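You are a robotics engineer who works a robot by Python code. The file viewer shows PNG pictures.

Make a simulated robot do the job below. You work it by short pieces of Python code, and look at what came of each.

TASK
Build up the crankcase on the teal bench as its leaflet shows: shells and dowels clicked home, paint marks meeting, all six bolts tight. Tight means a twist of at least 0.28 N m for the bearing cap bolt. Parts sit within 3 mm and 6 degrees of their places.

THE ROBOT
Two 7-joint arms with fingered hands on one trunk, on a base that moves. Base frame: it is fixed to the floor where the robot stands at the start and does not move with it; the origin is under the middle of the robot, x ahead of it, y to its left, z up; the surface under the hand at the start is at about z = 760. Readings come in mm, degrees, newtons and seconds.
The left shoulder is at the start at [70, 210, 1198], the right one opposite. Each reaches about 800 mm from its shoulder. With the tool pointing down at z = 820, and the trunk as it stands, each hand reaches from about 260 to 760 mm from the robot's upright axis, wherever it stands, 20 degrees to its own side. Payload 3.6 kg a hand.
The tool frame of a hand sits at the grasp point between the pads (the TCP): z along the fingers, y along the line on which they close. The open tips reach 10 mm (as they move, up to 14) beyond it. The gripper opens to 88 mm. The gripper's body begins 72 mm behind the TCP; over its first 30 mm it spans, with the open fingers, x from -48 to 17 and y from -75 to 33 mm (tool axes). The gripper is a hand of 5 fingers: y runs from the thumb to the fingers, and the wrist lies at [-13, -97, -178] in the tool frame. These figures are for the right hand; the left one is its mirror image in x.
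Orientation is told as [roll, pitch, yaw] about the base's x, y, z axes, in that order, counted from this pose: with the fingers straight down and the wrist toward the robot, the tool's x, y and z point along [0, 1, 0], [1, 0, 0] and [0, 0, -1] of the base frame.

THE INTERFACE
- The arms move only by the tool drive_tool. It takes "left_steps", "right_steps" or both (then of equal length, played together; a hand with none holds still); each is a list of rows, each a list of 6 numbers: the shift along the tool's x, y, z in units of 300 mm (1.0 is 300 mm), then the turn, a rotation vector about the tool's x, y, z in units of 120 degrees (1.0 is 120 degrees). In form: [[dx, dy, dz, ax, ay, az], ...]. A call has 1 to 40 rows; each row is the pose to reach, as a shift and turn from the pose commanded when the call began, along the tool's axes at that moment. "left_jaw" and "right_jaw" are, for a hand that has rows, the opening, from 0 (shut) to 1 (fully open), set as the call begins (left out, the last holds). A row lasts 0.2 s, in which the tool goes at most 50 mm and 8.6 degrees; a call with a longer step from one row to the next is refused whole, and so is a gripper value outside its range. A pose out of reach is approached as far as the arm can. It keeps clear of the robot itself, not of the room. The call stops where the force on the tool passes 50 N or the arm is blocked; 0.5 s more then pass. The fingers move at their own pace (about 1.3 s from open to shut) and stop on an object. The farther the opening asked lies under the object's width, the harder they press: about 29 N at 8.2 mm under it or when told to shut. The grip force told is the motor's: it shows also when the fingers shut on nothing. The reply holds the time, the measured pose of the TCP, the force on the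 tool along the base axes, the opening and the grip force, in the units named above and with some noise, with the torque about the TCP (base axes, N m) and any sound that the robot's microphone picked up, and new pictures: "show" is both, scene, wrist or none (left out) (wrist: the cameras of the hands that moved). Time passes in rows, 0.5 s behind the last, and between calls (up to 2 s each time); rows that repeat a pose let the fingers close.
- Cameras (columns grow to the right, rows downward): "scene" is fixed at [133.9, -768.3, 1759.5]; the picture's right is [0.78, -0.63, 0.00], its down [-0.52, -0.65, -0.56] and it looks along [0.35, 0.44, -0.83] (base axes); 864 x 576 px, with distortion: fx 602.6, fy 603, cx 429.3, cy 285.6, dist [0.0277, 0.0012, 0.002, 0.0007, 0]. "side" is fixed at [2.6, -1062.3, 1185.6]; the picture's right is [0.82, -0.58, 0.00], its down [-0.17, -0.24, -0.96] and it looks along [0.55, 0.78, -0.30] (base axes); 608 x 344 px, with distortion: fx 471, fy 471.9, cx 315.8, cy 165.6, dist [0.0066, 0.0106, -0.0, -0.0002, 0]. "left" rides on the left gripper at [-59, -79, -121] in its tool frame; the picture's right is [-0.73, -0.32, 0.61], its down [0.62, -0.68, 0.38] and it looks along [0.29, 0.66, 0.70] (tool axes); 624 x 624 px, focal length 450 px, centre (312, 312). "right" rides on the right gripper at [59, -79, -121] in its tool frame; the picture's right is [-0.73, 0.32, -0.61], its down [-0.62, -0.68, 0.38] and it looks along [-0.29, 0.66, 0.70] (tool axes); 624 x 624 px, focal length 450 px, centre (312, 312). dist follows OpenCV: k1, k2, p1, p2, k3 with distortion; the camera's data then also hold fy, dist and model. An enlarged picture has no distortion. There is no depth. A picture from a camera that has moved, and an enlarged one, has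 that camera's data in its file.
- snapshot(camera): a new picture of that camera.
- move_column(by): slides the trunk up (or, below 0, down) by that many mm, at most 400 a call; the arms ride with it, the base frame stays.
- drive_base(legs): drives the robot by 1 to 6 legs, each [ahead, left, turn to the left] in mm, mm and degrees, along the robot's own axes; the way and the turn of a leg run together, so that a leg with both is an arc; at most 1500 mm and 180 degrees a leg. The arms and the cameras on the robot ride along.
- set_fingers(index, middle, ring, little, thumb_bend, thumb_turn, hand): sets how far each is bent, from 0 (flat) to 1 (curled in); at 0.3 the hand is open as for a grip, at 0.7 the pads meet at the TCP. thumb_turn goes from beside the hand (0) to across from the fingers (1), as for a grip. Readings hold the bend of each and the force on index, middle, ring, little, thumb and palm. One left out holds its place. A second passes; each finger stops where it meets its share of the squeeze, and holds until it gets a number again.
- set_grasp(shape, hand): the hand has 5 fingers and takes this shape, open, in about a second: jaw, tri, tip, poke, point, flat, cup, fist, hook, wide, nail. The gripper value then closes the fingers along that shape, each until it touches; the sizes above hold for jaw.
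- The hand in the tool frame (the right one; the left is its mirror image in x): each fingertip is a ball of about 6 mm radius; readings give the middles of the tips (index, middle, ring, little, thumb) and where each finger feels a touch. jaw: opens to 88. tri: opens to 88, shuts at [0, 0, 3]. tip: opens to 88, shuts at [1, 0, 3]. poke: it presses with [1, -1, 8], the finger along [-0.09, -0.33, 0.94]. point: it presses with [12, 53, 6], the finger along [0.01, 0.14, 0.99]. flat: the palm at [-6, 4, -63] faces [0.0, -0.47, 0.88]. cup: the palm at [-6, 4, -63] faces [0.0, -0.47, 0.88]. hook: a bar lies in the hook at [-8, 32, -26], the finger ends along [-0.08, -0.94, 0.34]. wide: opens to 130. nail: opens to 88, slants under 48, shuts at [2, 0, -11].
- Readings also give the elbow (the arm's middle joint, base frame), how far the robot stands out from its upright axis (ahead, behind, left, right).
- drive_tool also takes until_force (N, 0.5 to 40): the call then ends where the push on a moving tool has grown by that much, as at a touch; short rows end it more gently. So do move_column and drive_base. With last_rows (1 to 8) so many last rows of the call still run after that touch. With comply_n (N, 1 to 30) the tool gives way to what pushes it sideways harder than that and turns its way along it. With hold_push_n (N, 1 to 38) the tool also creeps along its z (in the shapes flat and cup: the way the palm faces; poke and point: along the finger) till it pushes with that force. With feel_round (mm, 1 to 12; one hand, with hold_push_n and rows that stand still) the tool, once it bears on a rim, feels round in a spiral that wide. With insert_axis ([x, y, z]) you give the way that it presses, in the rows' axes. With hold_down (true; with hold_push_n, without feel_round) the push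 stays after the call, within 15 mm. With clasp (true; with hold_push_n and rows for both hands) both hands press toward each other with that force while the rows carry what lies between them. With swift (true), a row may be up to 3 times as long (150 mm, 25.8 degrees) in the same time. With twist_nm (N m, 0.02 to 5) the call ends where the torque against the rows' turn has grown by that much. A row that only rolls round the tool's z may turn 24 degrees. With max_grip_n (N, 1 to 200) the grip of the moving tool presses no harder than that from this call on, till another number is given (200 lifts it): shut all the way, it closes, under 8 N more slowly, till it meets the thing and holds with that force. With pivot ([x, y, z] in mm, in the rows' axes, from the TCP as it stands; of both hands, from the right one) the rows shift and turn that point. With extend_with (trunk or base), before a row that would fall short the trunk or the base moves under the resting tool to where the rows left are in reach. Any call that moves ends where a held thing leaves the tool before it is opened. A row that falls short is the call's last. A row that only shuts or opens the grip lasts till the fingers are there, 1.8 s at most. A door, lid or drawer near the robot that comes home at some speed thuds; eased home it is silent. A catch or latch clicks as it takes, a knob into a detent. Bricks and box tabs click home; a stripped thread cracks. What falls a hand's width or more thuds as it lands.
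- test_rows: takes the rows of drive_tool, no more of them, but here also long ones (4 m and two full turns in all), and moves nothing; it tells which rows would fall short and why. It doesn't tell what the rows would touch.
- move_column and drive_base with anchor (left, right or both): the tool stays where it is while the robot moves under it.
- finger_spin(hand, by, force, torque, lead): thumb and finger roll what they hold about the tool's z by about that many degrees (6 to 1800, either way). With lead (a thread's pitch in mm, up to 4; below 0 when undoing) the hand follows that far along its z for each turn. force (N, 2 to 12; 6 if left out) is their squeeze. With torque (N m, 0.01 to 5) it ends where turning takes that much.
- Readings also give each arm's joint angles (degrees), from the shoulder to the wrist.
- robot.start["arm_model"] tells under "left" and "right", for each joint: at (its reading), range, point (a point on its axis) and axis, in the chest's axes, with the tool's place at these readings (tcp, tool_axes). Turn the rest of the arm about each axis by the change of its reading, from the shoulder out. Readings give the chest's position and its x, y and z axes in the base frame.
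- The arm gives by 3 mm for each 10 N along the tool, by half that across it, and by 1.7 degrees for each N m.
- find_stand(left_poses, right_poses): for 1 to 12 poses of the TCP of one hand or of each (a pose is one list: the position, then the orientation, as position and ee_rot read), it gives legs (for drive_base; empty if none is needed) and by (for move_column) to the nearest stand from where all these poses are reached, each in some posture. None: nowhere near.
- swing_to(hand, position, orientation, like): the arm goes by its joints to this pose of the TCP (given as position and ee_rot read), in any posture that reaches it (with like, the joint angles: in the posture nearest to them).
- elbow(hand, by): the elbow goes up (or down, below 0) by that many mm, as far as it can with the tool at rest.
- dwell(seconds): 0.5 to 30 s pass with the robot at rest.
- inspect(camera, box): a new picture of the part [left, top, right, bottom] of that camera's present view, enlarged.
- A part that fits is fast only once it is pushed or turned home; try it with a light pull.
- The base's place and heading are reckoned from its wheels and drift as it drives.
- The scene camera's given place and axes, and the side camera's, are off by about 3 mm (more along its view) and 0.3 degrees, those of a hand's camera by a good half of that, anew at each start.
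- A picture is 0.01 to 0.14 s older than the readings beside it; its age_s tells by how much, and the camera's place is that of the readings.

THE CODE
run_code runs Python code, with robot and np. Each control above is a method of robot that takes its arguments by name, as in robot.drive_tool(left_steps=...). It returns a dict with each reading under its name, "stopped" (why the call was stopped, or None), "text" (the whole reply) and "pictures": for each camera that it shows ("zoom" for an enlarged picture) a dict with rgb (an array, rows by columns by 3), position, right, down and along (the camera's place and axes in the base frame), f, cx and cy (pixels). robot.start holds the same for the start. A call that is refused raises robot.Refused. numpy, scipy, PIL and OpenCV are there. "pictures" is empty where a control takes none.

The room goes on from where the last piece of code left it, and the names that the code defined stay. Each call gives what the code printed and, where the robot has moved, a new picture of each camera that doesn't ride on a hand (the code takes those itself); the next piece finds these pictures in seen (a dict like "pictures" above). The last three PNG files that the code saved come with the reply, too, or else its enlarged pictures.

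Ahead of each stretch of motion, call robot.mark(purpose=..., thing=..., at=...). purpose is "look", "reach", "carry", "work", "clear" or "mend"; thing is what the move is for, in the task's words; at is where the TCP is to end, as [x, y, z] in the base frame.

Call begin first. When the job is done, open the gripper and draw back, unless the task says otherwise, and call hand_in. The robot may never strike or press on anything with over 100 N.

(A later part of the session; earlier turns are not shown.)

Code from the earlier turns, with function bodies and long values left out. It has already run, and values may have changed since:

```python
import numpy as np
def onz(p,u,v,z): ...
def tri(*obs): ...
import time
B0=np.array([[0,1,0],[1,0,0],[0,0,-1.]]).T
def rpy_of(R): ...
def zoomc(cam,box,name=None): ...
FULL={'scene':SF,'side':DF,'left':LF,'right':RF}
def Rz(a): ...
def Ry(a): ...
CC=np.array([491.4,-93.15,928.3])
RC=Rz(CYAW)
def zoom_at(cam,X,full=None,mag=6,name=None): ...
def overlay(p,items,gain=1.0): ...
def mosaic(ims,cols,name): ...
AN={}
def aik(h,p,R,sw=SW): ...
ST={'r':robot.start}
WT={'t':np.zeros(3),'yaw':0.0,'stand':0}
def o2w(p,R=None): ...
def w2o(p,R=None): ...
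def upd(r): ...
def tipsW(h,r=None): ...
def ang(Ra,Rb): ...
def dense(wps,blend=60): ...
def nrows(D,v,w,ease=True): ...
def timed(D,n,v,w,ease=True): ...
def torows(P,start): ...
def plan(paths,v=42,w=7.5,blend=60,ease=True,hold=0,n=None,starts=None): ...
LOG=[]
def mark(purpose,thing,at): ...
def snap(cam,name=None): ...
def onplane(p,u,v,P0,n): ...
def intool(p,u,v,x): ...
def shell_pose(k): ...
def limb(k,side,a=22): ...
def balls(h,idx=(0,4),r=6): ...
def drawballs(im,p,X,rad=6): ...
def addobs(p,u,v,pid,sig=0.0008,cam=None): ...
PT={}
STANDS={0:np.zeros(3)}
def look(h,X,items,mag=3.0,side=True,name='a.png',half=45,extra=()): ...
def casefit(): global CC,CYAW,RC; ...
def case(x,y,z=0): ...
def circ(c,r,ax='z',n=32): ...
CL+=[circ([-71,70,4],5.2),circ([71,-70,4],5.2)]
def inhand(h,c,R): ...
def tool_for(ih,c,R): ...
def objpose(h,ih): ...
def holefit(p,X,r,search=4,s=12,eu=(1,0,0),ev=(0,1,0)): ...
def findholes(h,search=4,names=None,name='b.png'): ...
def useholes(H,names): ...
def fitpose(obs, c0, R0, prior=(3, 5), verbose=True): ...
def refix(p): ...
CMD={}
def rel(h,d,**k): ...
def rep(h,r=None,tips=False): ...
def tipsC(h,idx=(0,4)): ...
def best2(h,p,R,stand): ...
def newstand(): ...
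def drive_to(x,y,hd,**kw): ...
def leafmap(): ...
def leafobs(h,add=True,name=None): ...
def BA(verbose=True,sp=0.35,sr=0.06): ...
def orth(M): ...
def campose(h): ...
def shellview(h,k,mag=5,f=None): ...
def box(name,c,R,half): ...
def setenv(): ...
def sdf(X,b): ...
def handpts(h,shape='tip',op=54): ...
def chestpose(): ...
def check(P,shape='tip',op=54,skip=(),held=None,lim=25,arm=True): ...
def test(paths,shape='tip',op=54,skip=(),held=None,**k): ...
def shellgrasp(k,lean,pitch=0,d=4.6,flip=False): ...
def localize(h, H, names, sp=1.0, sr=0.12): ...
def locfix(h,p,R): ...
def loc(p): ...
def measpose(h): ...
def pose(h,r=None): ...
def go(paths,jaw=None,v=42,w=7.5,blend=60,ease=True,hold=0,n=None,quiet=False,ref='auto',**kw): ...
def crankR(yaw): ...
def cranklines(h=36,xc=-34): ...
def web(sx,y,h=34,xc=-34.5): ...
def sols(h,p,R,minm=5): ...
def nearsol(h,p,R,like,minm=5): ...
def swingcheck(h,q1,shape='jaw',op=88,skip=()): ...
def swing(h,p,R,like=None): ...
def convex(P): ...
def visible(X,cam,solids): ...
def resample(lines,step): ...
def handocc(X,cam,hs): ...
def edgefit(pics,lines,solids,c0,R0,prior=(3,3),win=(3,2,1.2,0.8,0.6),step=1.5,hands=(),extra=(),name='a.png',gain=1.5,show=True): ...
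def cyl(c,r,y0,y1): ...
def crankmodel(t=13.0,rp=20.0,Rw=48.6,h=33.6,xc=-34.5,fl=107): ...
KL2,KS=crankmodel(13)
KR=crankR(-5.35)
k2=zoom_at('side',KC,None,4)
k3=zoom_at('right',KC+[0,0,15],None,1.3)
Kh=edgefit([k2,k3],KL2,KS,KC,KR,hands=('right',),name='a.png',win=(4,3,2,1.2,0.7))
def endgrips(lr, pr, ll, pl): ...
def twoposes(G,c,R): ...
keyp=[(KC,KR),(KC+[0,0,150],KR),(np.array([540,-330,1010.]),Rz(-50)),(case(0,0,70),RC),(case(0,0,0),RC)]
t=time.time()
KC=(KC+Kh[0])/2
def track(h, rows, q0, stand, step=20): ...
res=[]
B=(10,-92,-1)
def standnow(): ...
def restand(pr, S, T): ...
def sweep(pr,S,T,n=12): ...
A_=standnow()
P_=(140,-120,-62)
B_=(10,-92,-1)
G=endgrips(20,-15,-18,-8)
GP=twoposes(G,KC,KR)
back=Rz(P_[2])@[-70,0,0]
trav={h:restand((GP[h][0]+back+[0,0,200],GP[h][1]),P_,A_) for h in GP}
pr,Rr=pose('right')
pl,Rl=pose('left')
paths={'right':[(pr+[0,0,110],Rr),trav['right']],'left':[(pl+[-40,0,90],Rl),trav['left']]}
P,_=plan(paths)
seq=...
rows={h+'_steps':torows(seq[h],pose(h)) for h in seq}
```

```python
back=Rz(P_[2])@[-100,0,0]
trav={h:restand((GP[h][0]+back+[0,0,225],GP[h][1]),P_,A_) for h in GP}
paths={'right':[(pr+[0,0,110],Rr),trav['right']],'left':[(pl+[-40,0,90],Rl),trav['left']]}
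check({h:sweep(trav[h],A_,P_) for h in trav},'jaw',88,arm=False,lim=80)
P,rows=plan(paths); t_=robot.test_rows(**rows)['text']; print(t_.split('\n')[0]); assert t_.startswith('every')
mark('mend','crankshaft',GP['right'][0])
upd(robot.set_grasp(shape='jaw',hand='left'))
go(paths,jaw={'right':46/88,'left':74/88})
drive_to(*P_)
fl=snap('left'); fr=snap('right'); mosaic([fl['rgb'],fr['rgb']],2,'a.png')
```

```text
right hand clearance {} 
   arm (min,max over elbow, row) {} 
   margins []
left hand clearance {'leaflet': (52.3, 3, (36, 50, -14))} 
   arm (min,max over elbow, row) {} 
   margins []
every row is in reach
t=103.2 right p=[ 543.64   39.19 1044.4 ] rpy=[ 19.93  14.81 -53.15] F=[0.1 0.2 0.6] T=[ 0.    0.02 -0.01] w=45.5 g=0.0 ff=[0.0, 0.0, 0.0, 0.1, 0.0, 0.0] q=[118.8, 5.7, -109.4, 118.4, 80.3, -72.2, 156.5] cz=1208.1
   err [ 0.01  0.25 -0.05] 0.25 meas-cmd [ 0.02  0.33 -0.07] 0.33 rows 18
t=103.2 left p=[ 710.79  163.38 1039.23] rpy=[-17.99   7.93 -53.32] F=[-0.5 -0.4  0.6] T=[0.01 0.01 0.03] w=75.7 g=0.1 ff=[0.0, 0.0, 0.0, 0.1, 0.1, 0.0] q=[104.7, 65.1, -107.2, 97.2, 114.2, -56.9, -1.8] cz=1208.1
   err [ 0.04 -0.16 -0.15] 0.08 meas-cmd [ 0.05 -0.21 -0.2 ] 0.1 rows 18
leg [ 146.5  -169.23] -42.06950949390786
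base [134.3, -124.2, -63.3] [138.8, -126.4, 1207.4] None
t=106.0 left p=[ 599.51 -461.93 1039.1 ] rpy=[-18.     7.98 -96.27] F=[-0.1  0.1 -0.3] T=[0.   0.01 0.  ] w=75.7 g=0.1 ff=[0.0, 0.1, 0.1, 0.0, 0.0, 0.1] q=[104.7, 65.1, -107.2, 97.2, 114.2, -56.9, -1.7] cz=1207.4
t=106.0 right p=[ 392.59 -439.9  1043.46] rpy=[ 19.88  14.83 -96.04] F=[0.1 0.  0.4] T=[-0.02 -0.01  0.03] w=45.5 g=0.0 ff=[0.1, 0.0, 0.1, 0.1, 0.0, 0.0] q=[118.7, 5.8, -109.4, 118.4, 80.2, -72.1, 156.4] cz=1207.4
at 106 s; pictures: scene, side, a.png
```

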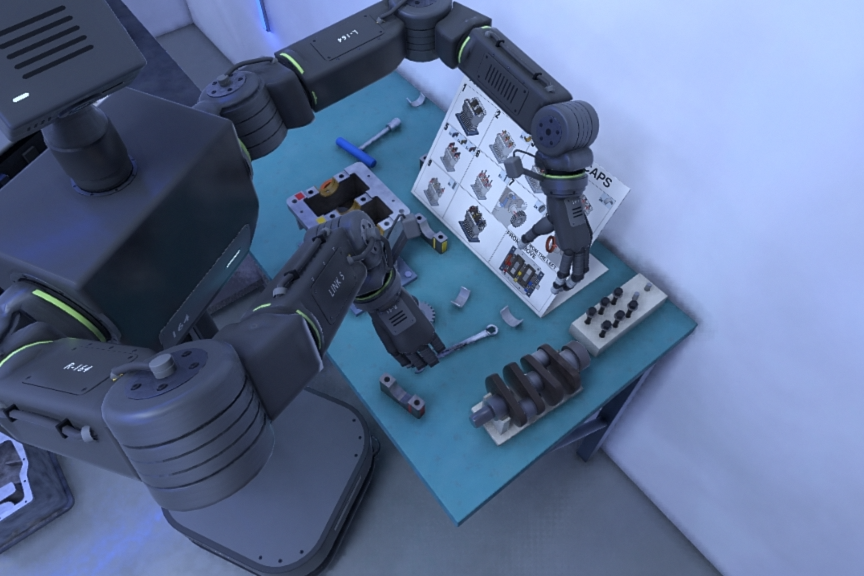

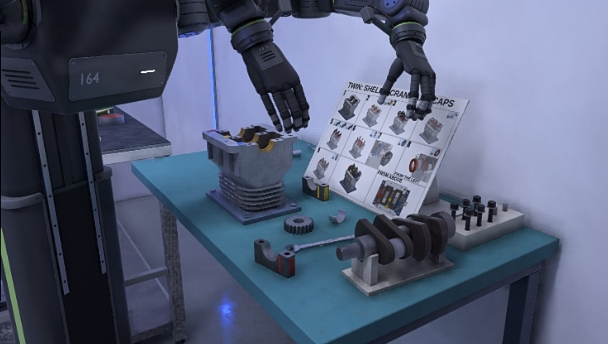

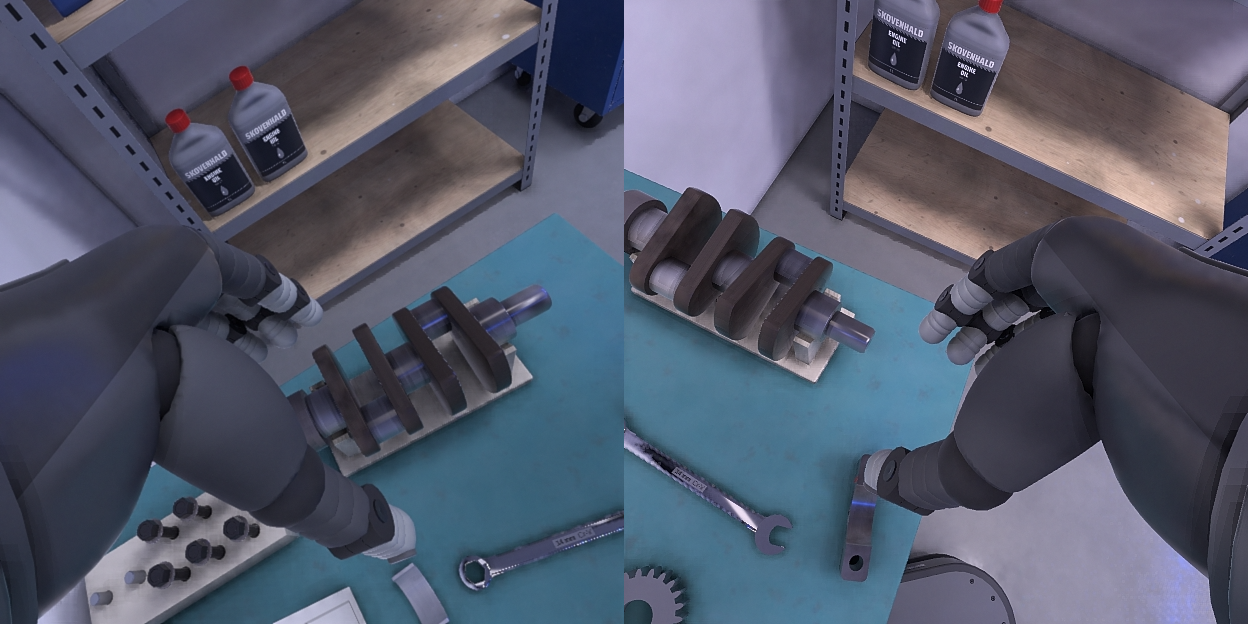

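```python
kl=zoom_at('left',KC,fl,2.0); kr=zoom_at('right',KC,fr,2.0)
Kd=edgefit([kl,kr],KL2,KS,KC,KR,hands=('left','right'),prior=(8,8,1,0.3,0.3,1.5),win=(8,6,4,3,2,1.2,0.7),name='a.png')
Kl=edgefit([kl],KL2,KS,*Kd,hands=('left',),show=False,win=(2,1.2,0.7)); Kr=edgefit([kr],KL2,KS,*Kd,hands=('right',),show=False,win=(2,1.2,0.7))
zbolt=zoomc('left',[70,440,270,624],'b.png')
```

```text
edgefit [ 548.63 -541.81  826.99] [ -0.07  -0.42 -96.35] d [-5.13 -7.16  1.57 -0.42  0.11 -1.  ] n [822, 1071] med 0.2
edgefit [ 548.87 -538.57  826.48] [  0.5   -0.1  -95.83] d [ 0.24  3.24 -0.51  0.26 -0.6   0.53] n [995] med 0.23
edgefit [ 548.24 -541.57  827.79] [ -0.28  -0.48 -96.4 ] d [-0.39  0.24  0.8  -0.03  0.21 -0.05] n [1084] med 0.12
at 106 s; pictures: a.png, b.png
```

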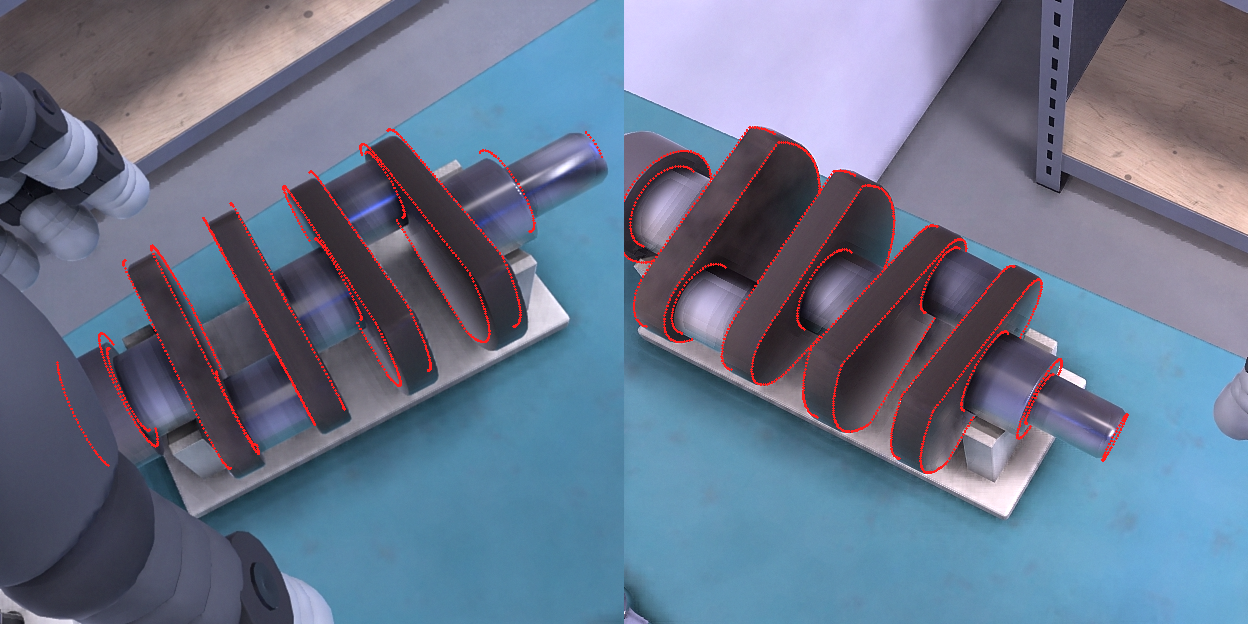

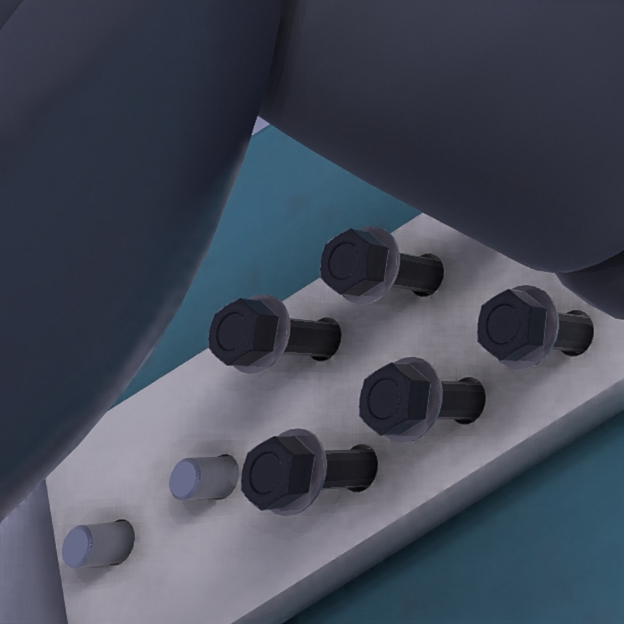

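```python
def shiftstand(seen_c,true_c,dyaw):
    s=WT['stand']; o=w2o(seen_c); S=STANDS[s].copy(); S[2]+=dyaw; S[:2]=(np.array(true_c)-Rz(S[2])@o)[:2]; STANDS[s]=S; WT['t']=np.array([S[0],S[1],0]); WT['yaw']=S[2]; print('stand',s,S)
shiftstand(np.array([548.6,-540.3,825.5]),KC,0.85)
GP=twoposes(G,KC,KR)
paths={h:[(GP[h][0]+GP[h][1]@[0,0,-110],GP[h][1]),(GP[h][0]+GP[h][1]@[0,0,-48],GP[h][1])] for h in GP}
P=test(paths,shape='jaw',op={'left':74,'right':46},skip=('crank',))
mark('reach','crankshaft',GP['right'][0])
go(paths)
kl=zoom_at('left',KC+KR@[0,60,0],None,1.2); kr=zoom_at('right',KC+KR@[0,-70,0],None,1.2)
*Kl,i1=edgefit([kl],KL2,KS,KC,KR,hands=('left',),name=None,prior=(2,0.4)); *Kr,i2=edgefit([kr],KL2,KS,KC,KR,hands=('right',),name=None,prior=(2,0.4)); mosaic(i1+i2,2,'a.png')
```

```text
stand 2 [-3.02 -3.92  1.22]
8 rows: ['every row is in reach']
right hand clearance {} 
   arm (min,max over elbow, row) {} 
   margins [23, 23, 21, 21, 22, 21, 22, 22]
left hand clearance {} 
   arm (min,max over elbow, row) {} 
   margins [27, 29, 29, 29, 27, 28, 30, 31]
t=108.4 right p=[ 429.57 -533.52  863.55] rpy=[ 19.84  14.85 -95.22] F=[0.4 0.3 0.4] T=[ 0.02 -0.02 -0.01] w=45.5 g=0.1 ff=[0.0, 0.0, 0.0, 0.0, 0.0, 0.0] q=[87.4, 7.3, -116.6, 94.1, 53.3, -65.3, 144.6] cz=1205.5
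   err [ 0.65 -0.44  0.53] 0.27 meas-cmd [ 0.87 -0.62  0.72] 0.37 rows 8
t=108.4 left p=[ 668.38 -551.44  859.47] rpy=[-17.97   7.93 -95.42] F=[-0.2 -0.2  0. ] T=[ 0.01  0.01 -0.04] w=75.7 g=0.0 ff=[0.0, 0.0, 0.0, 0.1, 0.0, 0.1] q=[76.5, 36.2, -100.8, 43.1, 130.0, -52.8, -36.5] cz=1205.5
   err [ 0.32 -1.26 -0.12] 0.1 meas-cmd [ 0.39 -1.72 -0.16] 0.14 rows 8
edgefit [ 554.16 -534.34  826.87] [  0.21   0.02 -95.1 ] d [ 0.4   0.31  1.45 -0.   -0.21  0.25] n [451] med 0.12
edgefit [ 553.34 -536.87  826.5 ] [ -0.35  -0.78 -95.58] d [-0.42 -2.22  1.07 -0.74  0.42 -0.23] n [474] med 0.14
at 108 s; pictures: scene, side, a.png
```

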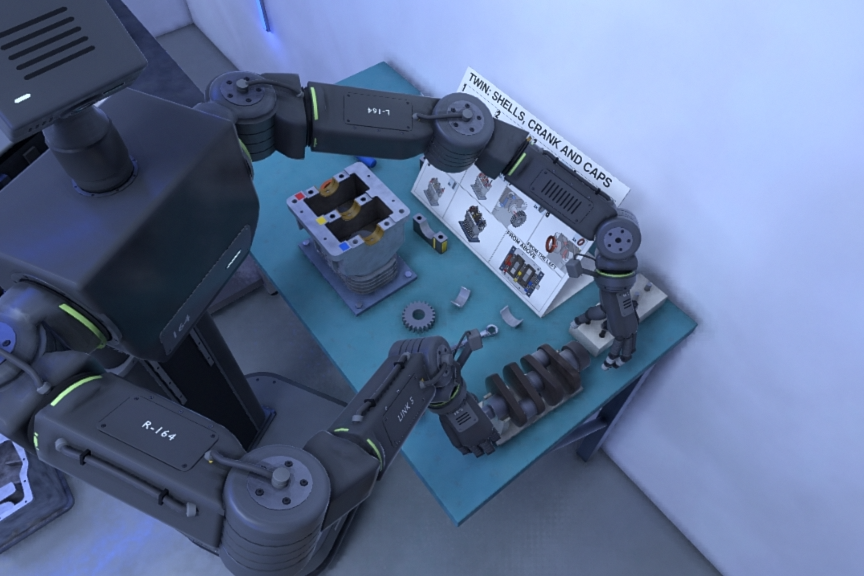

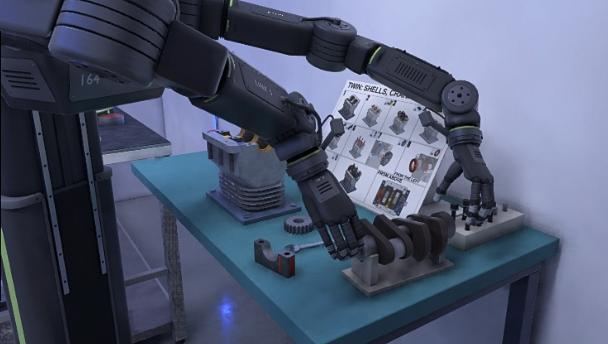

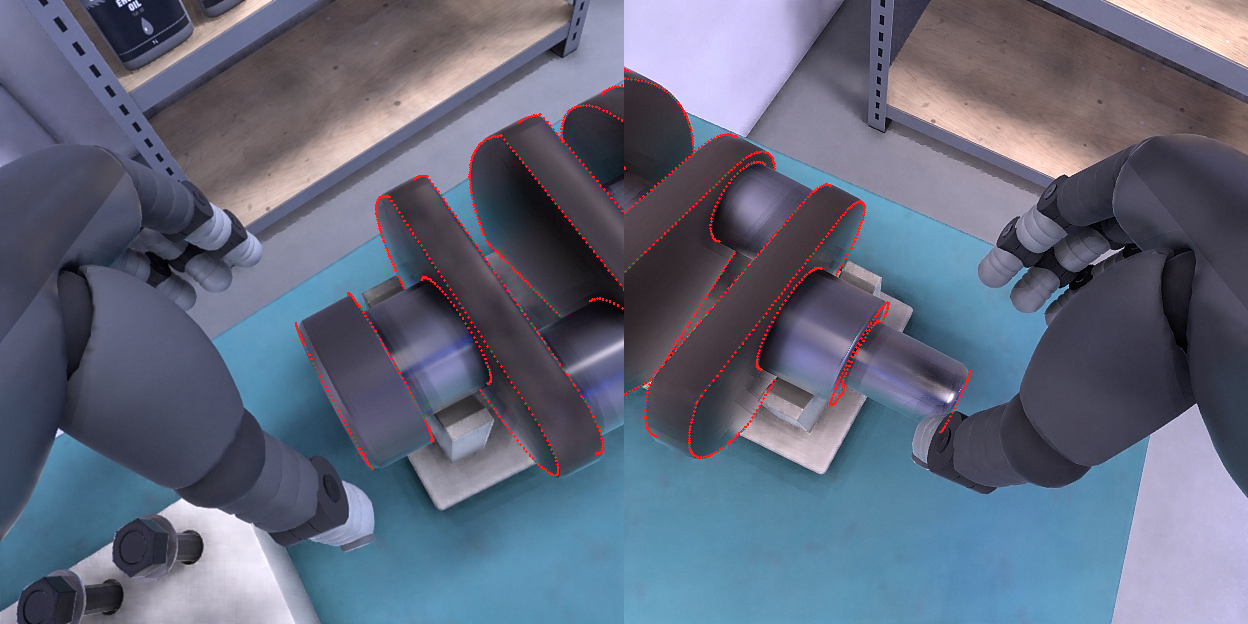

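```python
def endgrips(lr,pr,ll,pl):
    out={}
    for h,y,dep,lean,ph in(('right',-105.5,10,lr,pr),('left',99.0,14,ll,pl)):
        Q=Ry(-ph); R=Q@B0@Ry(lean); out[h]=(np.array([0,y,0])+Q@[0,0,-dep]-R@[0,0,3],R)
    return out
G=endgrips(20,-15,-18,-8)
GP={'left':twoposes(G,KC+[0.3,0.3,0.7],KR)['left'],'right':twoposes(G,KC+[-0.3,-1.6,0.6],KR)['right']}
go({h:[GP[h]] for h in GP},v=16)
for h in GP: print(h,(tipsW(h)-KC)@KR)
r=upd(robot.drive_tool(left_steps=[[0]*6],right_steps=[[0]*6],left_jaw=0.0,right_jaw=0.0,max_grip_n=200)); rep('left'); rep('right')
for h in GP: print(h,(tipsW(h)-KC)@KR)
def crankfit(c,R,name='a.png',side=True,**k):
    pics=[zoom_at('left',c+R@[0,70,0],None,1.2),zoom_at('right',c+R@[0,-75,0],None,1.2)]
    if side: pics.append(zoom_at('side',c,None,4))
    pics=[loc(p) for p in pics]
    return edgefit(pics,KL2,KS,c,R,hands=('left','right'),name=name,**k)
Kg=crankfit(KC,KR)
```

```text
t=110.2 left p=[ 654.6  -541.14  815.22] rpy=[-18.01   7.93 -95.38] F=[ 0.  -0.7  0.5] T=[ 0.02  0.01 -0.02] w=75.7 g=0.1 ff=[0.0, 0.0, 0.1, 0.0, 0.0, 0.0] q=[71.1, 35.8, -99.3, 43.6, 129.4, -48.5, -38.3] cz=1205.2
   err [0.9  0.98 0.13] 0.08 meas-cmd [1.54 0.13 0.06] 0.19 rows 6
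t=110.2 right p=[ 448.06 -523.55  818.25] rpy=[ 20.07  15.17 -95.43] F=[0.1 0.  0.5] T=[0.02 0.   0.01] w=45.5 g=0.0 ff=[0.0, 0.0, 0.0, 0.0, 0.0, 0.1] q=[78.7, 3.4, -114.9, 85.1, 48.3, -64.6, 143.0] cz=1205.2
   err [ 0.49  0.92 -0.83] 0.21 meas-cmd [ 1.13  0.78 -0.72] 0.11 rows 6
left [[ 39.21  95.24 -18.54]
 [ 39.31 109.43 -21.52]
 [ 38.13 122.95 -22.81]
 [ 38.6  138.92 -14.43]
 [-46.85 100.62  -7.99]]
right [[  27.04 -100.88  -15.41]
 [  25.48 -113.8   -20.33]
 [  25.41 -127.99  -22.05]
 [  27.14 -143.23  -18.25]
 [ -29.96 -104.91   -1.3 ]]
t=112.9 left p=[ 656.78 -540.75  811.6 ] rpy=[-17.98   8.03 -95.23] F=[ 0.3  3.1 -0.5] T=[ 0.   -0.1   0.15] w=29.3 g=29.0 ff=[19.6, 4.7, 0.1, 0.1, 24.0, 0.1] q=[71.0, 36.1, -99.5, 44.3, 129.2, -47.9, -37.9] cz=1205.0
t=112.9 right p=[ 449.16 -522.88  813.58] rpy=[ 19.95  15.36 -95.52] F=[ 0.1  2.  -6.1] T=[ 0.09 -0.02 -0.05] w=6.0 g=29.2 ff=[20.4, 5.2, 0.1, 0.0, 23.0, 0.0] q=[78.4, 3.3, -115.1, 84.8, 48.1, -64.4, 143.2] cz=1205.0
left [[ 22.97  97.04 -19.36]
 [  7.87 111.45 -18.78]
 [ 12.82 124.99 -22.85]
 [ 15.14 141.17 -17.66]
 [-24.99 101.02 -12.02]]
right [[   5.92 -100.14  -15.28]
 [  -0.78 -113.43  -16.14]
 [  -0.63 -126.77  -20.33]
 [   0.36 -141.86  -15.81]
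 [  -8.17 -105.6   -10.28]]
edgefit [ 553.02 -538.78  825.18] [  0.12   0.02 -94.26] d [-0.74 -4.13 -0.24  0.01 -0.12  1.09] n [546, 406, 732] med 0.15
at 113 s; pictures: scene, side, a.png
```

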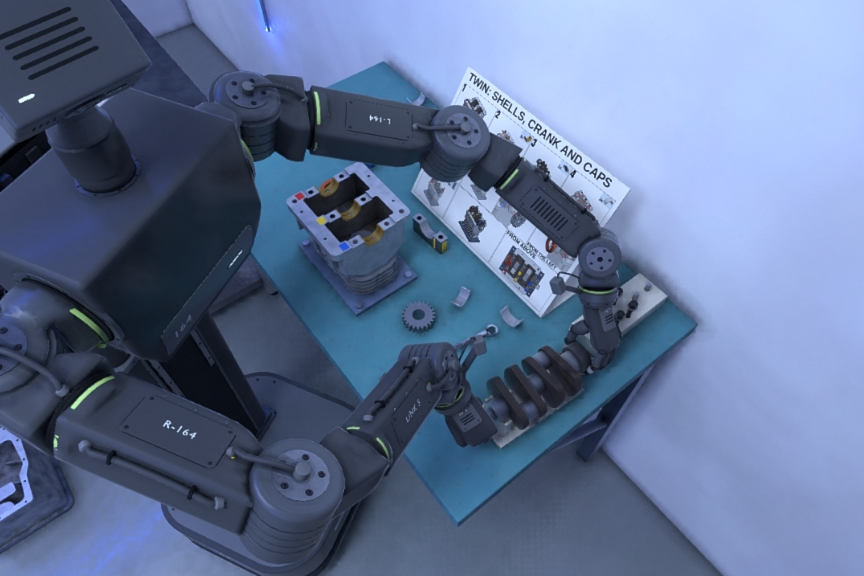

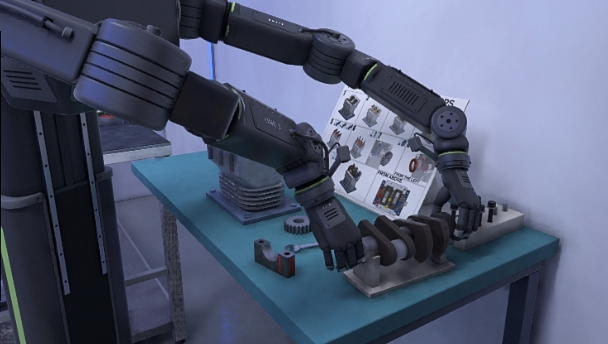

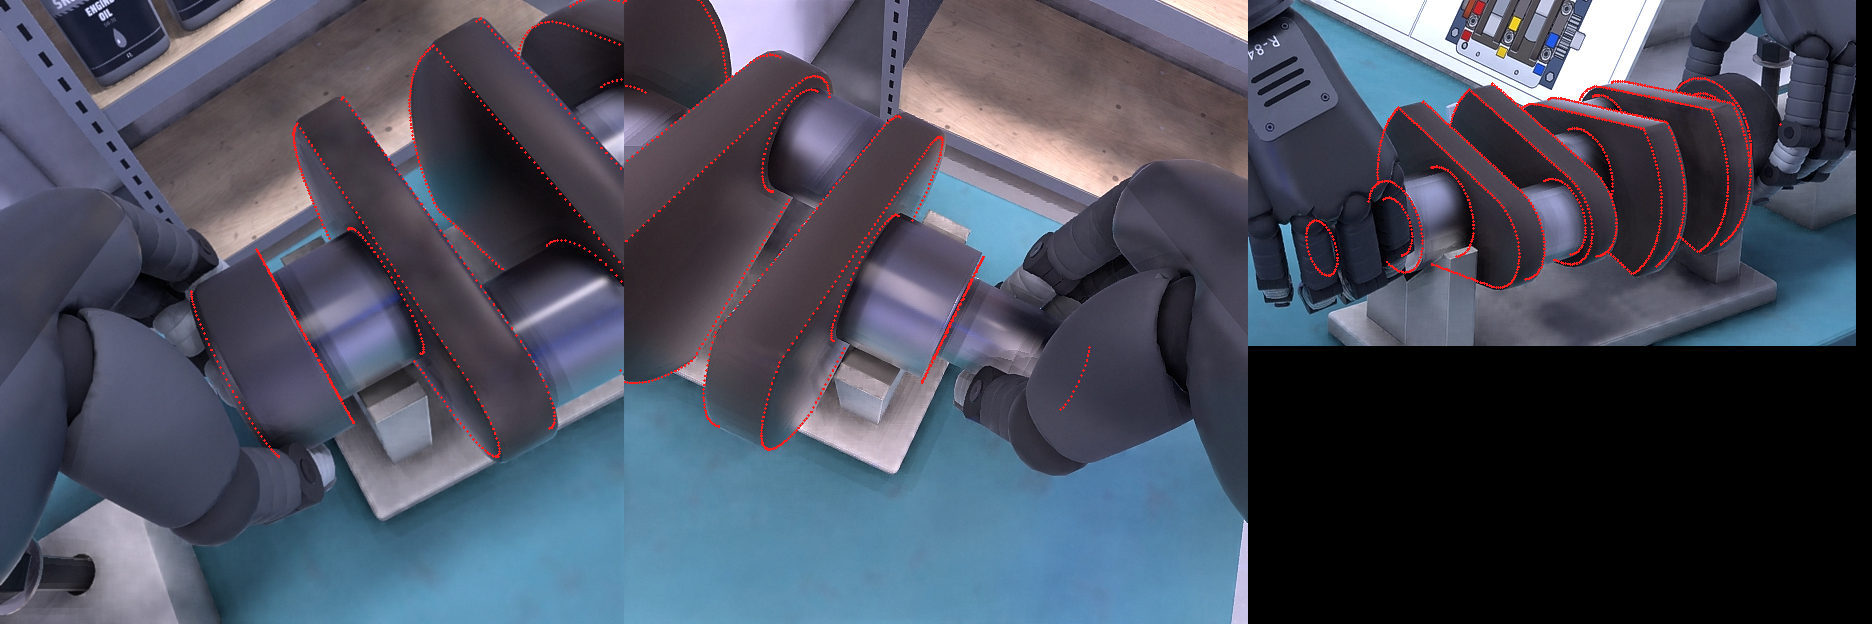

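```python
KC2,KR2=Kg
mark('carry','crankshaft',case(0,-105,-7))
go({h:[(pose(h)[0]+[0,0,20],pose(h)[1])] for h in GP},v=5,hold=2)
Kh=crankfit(KC2+[0,0,14],KR2,win=(6,4,3,2,1.2,0.7),prior=(4,2))
for h in GP: print(h,(tipsW(h)-Kh[0])@Kh[1])
```

```text
t=116.1 left p=[ 654.47 -541.36  835.65] rpy=[-18.1    8.16 -95.02] F=[  1.1  -0.3 -16.9] T=[ 0.12 -0.17  0.29] w=26.7 g=28.9 ff=[25.6, 5.0, 0.0, 0.1, 22.8, 0.0] q=[74.3, 39.5, -100.4, 51.2, 126.5, -47.7, -32.6] cz=1205.1
   err [-2.31 -0.61  4.05] 0.29 meas-cmd [ 0.61 -0.16  0.46] 0.36 rows 9
t=116.1 right p=[ 447.85 -523.14  837.97] rpy=[ 20.26  15.34 -95.32] F=[ -1.4   0.8 -13.6] T=[ 0.06 -0.04 -0.1 ] w=4.6 g=29.1 ff=[21.7, 4.5, 0.0, 0.0, 24.3, 0.0] q=[80.8, 5.2, -113.2, 89.5, 49.1, -67.1, 143.4] cz=1205.1
   err [-1.31 -0.26  4.39] 0.32 meas-cmd [ 0.39  0.7  -0.63] 0.28 rows 9
edgefit [ 552.17 -541.79  841.83] [  3.8    0.17 -94.38] d [-0.85 -3.    2.64 -0.12 -3.68 -0.12] n [296, 208, 422] med 0.22
left [[ 19.09  94.05 -17.42]
 [  3.55 108.96 -20.27]
 [  8.43 122.3  -23.44]
 [ 10.95 138.77 -19.36]
 [-26.24 101.41 -11.19]]
right [[  -2.96  -99.89   -1.12]
 [ -12.   -113.24   -0.25]
 [ -12.04 -127.33   -3.99]
 [ -10.09 -142.34    1.71]
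 [ -16.39 -103.99    4.96]]
at 116 s; pictures: scene, side, a.png
```

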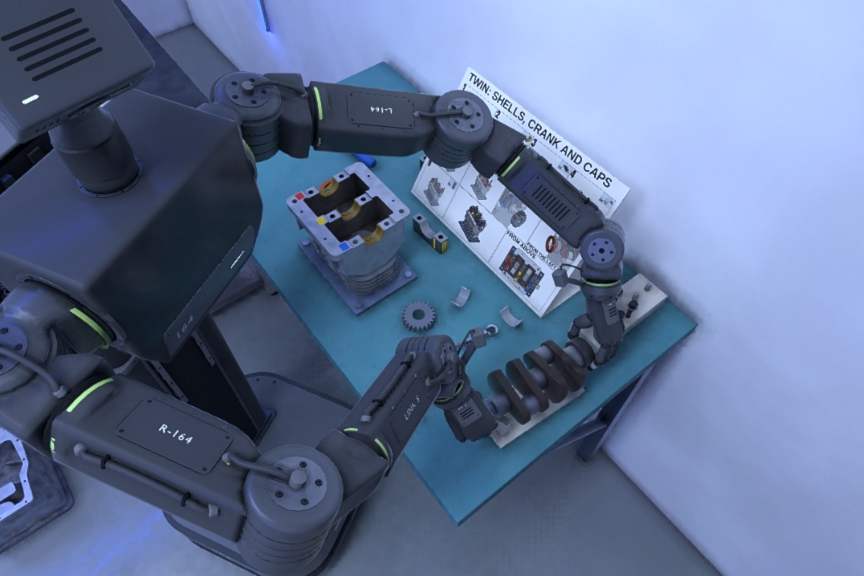

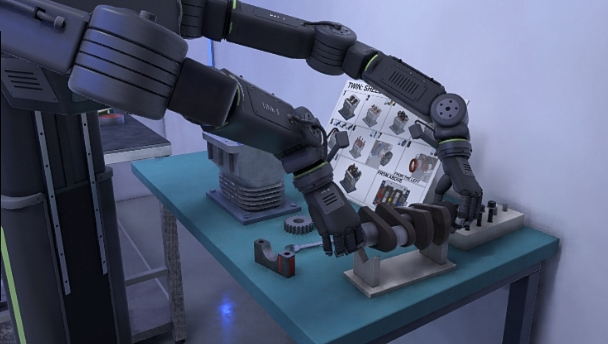

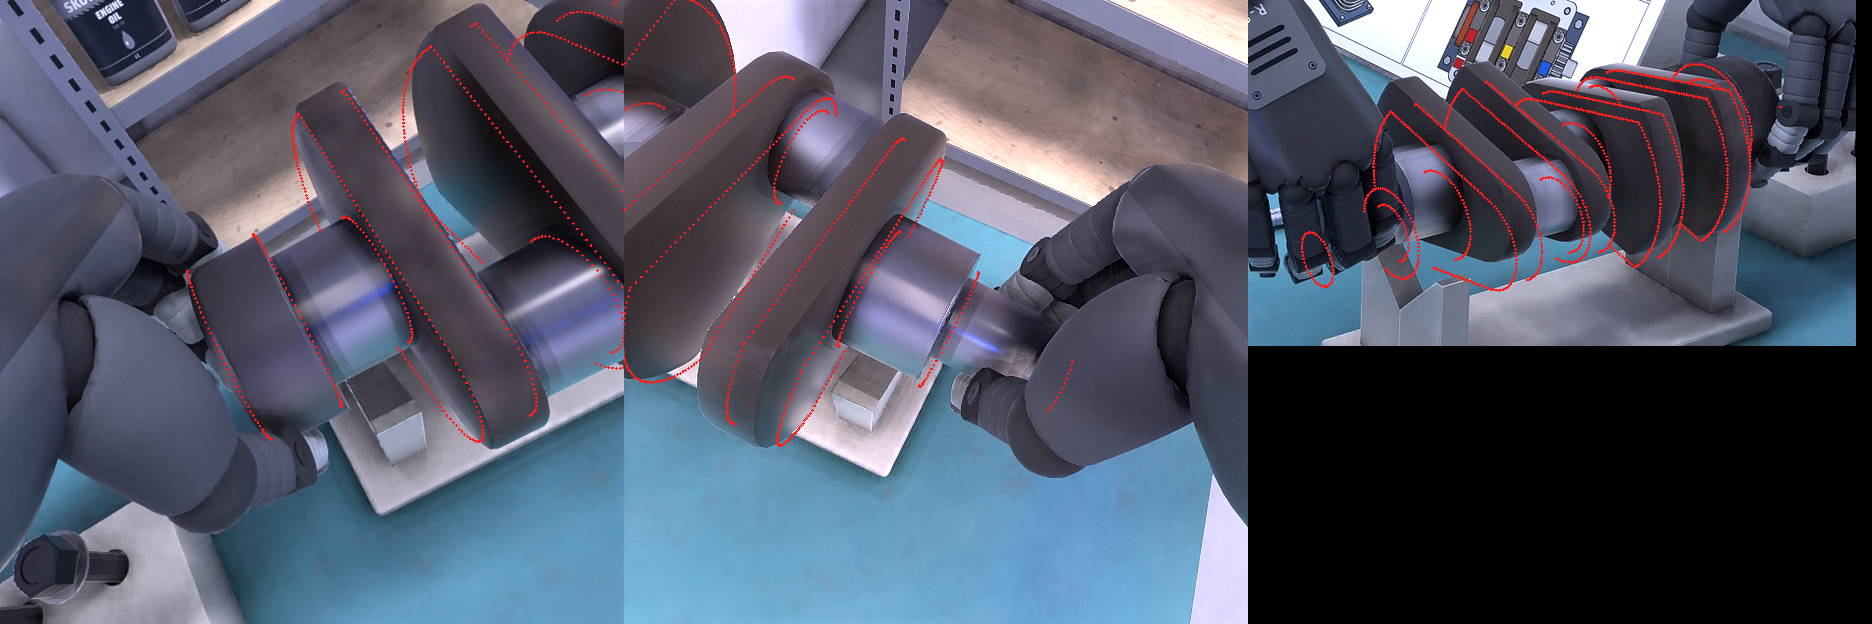

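```python
Kh=crankfit(KC2+[0,0,24],KR2,win=(4,3,2,1.2,0.7),prior=(4,2))
for h in GP: print(h,(tipsW(h)-Kh[0])@Kh[1])
def crankgrips(K): return {h:(K[1].T@(o2w(CMD[h][0])-K[0]),K[1].T@o2w(*CMD[h])[1]) for h in('left','right')}
def crankplan(K,wps,v=35,w=4.5,blend=60,ease=True,hold=0,n=None):
    Gc=crankgrips(K); D=dense([K]+wps,blend); n=n or max(nrows(D,v,w,ease),1); T=timed(D,n,v,w,ease); T=T+[T[-1]]*hold
    P={h:[(c+R@Gc[h][0],R@Gc[h][1]) for c,R in T] for h in Gc}
    return P,{h+'_steps':torows(P[h],o2w(*CMD[h])) for h in P}
def crankgo(K,wps,plan_kw={},**kw):
    P,rows=crankplan(K,wps,**plan_kw); r=upd(robot.drive_tool(**rows,**kw)); LOG.append(r['text'])
    for h in P:
        CMD[h]=w2o(*P[h][-1]); m=measpose(h); rep(h); print('   meas-cmd',m[0]-CMD[h][0],round(ang(m[1],CMD[h][1]),2),'rows',len(P[h]))
        if r.get('stopped'): CMD[h]=m
    return r
Pn=standnow(); B_=(10,-92,-1)
Ktr=restand((case(0,0,95),RC),B_,Pn); print(Ktr[0],Pn)
wps=[(Kh[0]+[0,0,90],Kh[1]),Ktr]
P,rows=crankplan(Kh,wps); print(robot.test_rows(**rows)['text'].split('\n')[0]); check(P,'jaw',30,skip=('crank',),lim=60)
check({h:sweep(P[h][-1],Pn,B_) for h in P},'jaw',30,arm=False,lim=80,skip=('crank',))
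```

```text
edgefit [ 550.91 -541.86  850.51] [ -0.21  -0.57 -95.82] d [-2.11 -3.07  1.33 -0.55  0.38 -1.56] n [448, 261, 877] med 0.18
left [[ 16.26  96.77 -19.69]
 [  0.32 111.44 -21.29]
 [  4.83 125.09 -23.57]
 [  7.02 141.29 -18.37]
 [-29.14 102.53 -12.38]]
right [[  -0.83  -98.33  -16.77]
 [  -9.53 -111.94  -16.74]
 [  -9.28 -125.73  -21.46]
 [  -6.88 -141.04  -16.85]
 [ -14.06 -103.19  -10.83]]
[ 365.85 -548.25 1023.24] (np.float64(133.89142672822797), np.float64(-125.23509253549715), np.float64(-62.08049050609213))
every row is in reach
left hand clearance {'leaflet': (49.3, 0, (13, -97, -178)), 'stand': (33.9, 0, (9, 21, 3)), 'rack': (16.2, 0, (36, 21, -14))} 
   arm (min,max over elbow, row) {'flange': (59, 241, 0)} 
   margins [33, 33, 34, 35, 37, 37, 37, 34, 28, 23, 20, 19]
right hand clearance {'stand': (34.1, 0, (-9, 21, 3))} 
   arm (min,max over elbow, row) {} 
   margins [22, 21, 23, 23, 24, 25, 25, 26, 25, 24, 24, 24]
left hand clearance {'flange': (56.0, 10, (23, 21, 3)), 'body': (70.0, 10, (23, 21, 3))} 
   arm (min,max over elbow, row) {} 
   margins []
right hand clearance {'flange': (65.2, 11, (-9, 21, 3)), 'body': (78.4, 11, (-9, 21, 3))} 
   arm (min,max over elbow, row) {} 
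   margins []
at 116 s; pictures: scene, side, a.png
```

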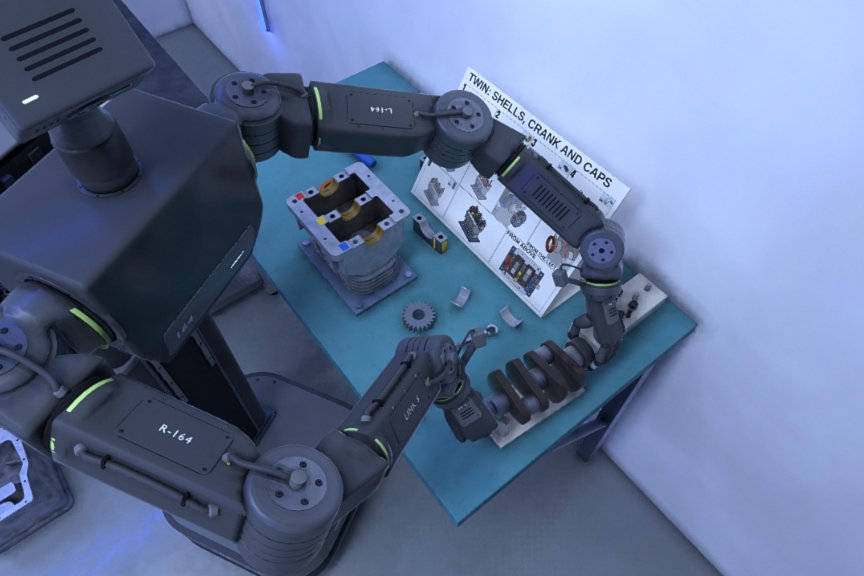

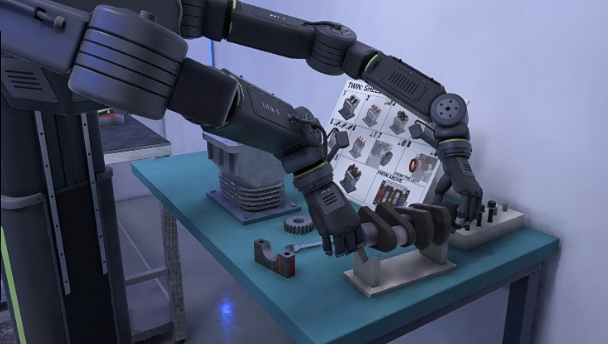

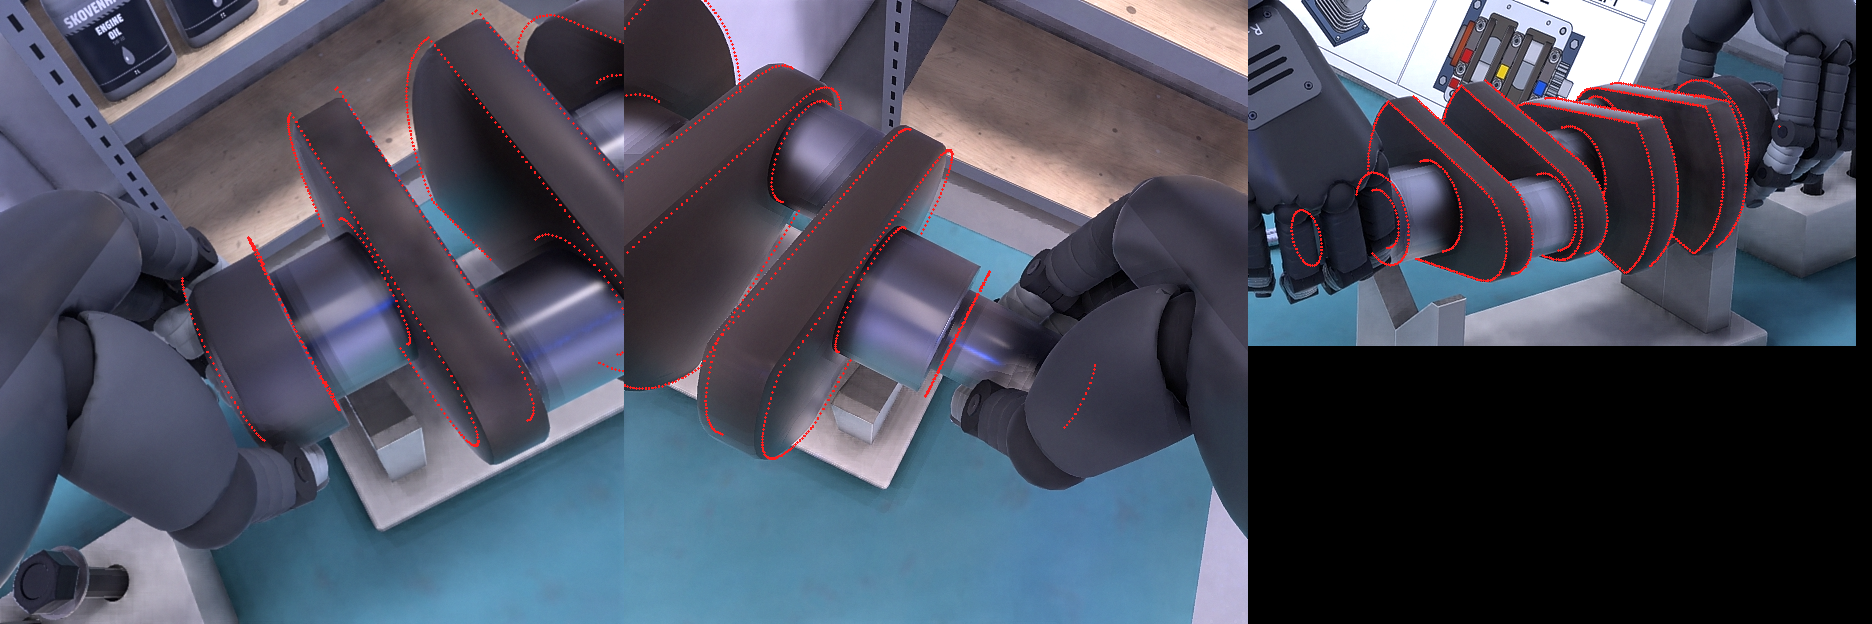

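```python
crankgo(Kh,wps,dict(v=30,w=4))
assert ST['r']['left_force'][2]<-10 and ST['r']['right_force'][2]<-8 and not ST['r']['stopped']
cm={h:o2w(*CMD[h]) for h in CMD}; rel_before={h:(CMD[h][0]-measpose(h)[0]) for h in CMD}
drive_to(*B_)
for h in('left','right'): CMD[h]=measpose(h)
Kt=restand(Ktr,Pn,standnow()); print(Kt[0],standnow())
fl=snap('left'); fr=snap('right'); mosaic([overlay(fl,[(CL,CC,RC),(KL2,*Kt)]),overlay(fr,[(CL,CC,RC),(KL2,*Kt)])],2,'a.png')
```

```text
t=119.5 left p=[ 449.53 -490.42 1010.84] rpy=[-17.81   8.67 -61.78] F=[  2.2   1.7 -16.5] T=[ 0.17 -0.02  0.22] w=26.7 g=29.2 ff=[23.1, 5.0, 0.0, 0.0, 21.9, 0.0] q=[113.5, 48.8, -120.7, 125.6, 65.5, -50.6, 94.1] cz=1209.3
   meas-cmd [-1.7   0.21  2.43] 0.12 rows 13
t=119.5 right p=[ 267.36 -591.38 1010.14] rpy=[ 20.38  15.68 -61.91] F=[ -2.1  -0.7 -14.1] T=[ 0.04  0.02 -0.06] w=4.6 g=29.0 ff=[24.0, 1.9, 0.0, 0.0, 23.0, 0.1] q=[103.7, 50.5, -109.0, 120.0, 75.9, -55.1, 83.9] cz=1209.3
   meas-cmd [-2.37 -0.98 -0.88] 0.16 rows 13
leg [-129.    -38.27] 61.08049050609213
base [13.8, -83.6, -1.7] [16.2, -85.5, 1209.4] None
t=122.7 left p=[ 480.07   12.52 1010.33] rpy=[-17.71   9.09  -0.25] F=[  0.    3.8 -17. ] T=[0.15 0.15 0.18] w=26.6 g=29.4 ff=[22.7, 8.0, 0.0, 0.0, 21.2, 0.1] q=[113.5, 48.7, -120.7, 125.3, 66.2, -50.6, 93.7] cz=1209.4
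t=122.7 right p=[ 481.8  -196.08 1009.02] rpy=[20.55 15.73 -0.3 ] F=[  0.2  -3.3 -13.4] T=[ 0.03  0.11 -0.11] w=4.1 g=28.8 ff=[24.5, 2.1, 0.0, 0.0, 22.1, 0.1] q=[103.6, 50.6, -108.9, 119.9, 76.0, -55.0, 83.7] cz=1209.4
[ 494.98  -84.36 1023.24] (np.float64(12.554636973789876), np.float64(-87.20887194907422), np.float64(-0.4804905060921356))
at 123 s; pictures: scene, side, a.png
```

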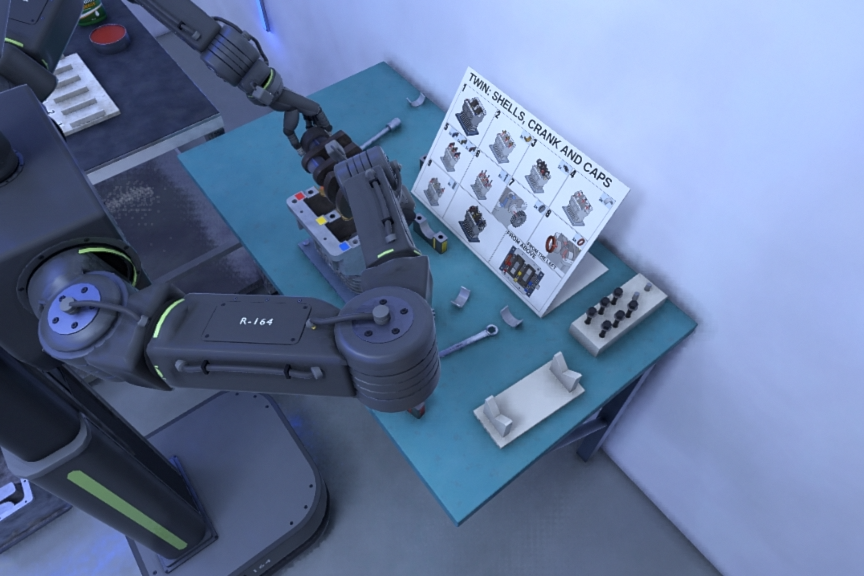

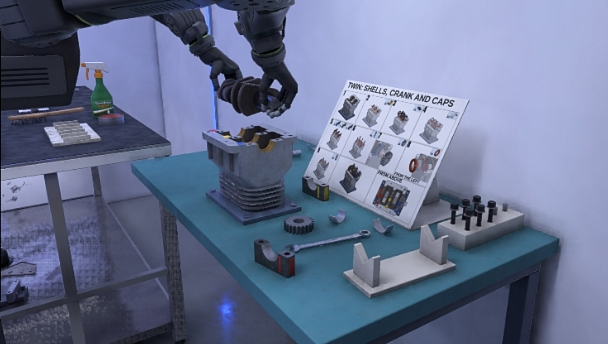

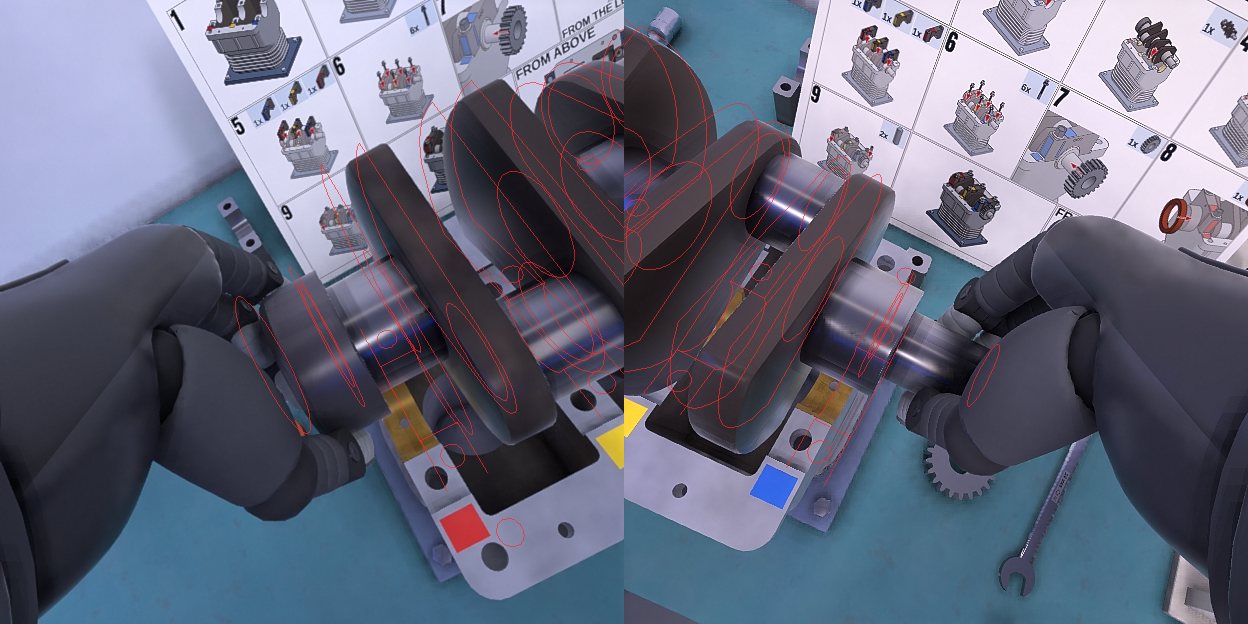

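```python
def quickstand(pairs):
    # pairs: (pic,u,v,id) -> planar shift of this stand
    s=WT['stand']; A=np.array([onz(p,u,v,PT[k][2]) for p,u,v,k in pairs]); B=np.array([PT[k] for p,u,v,k in pairs]); a=A-A.mean(0); b=B-B.mean(0)
    dy=np.degrees(np.arctan2((a[:,0]*b[:,1]-a[:,1]*b[:,0]).sum(),(a[:,:2]*b[:,:2]).sum())) if len(A)>1 else 0
    shiftstand(A.mean(0),B.mean(0),dy)
quickstand([(fl,436,478,'Rn'),(fl,495,556,'Dn'),(fl,583,399,'Yn'),(fr,177,440,'Bn'),(fr,56,491,'s2')])
leafobs('left'); leafobs('right')
HL=findholes('left',names=['Rn','Dn','Yn','s1'],name='b.png'); HRr=findholes('right',names=['Bn','s2','Df','Yn'],name='c.png')
```

```text
stand 3 [ 2.56  4.7  -1.27]
left inliers 463 points 11 mean offset [-1.06 -4.26 -1.69]
right inliers 349 points 15 mean offset [-0.27 -5.08 -0.31]
at 123 s; pictures: b.png, c.png
```

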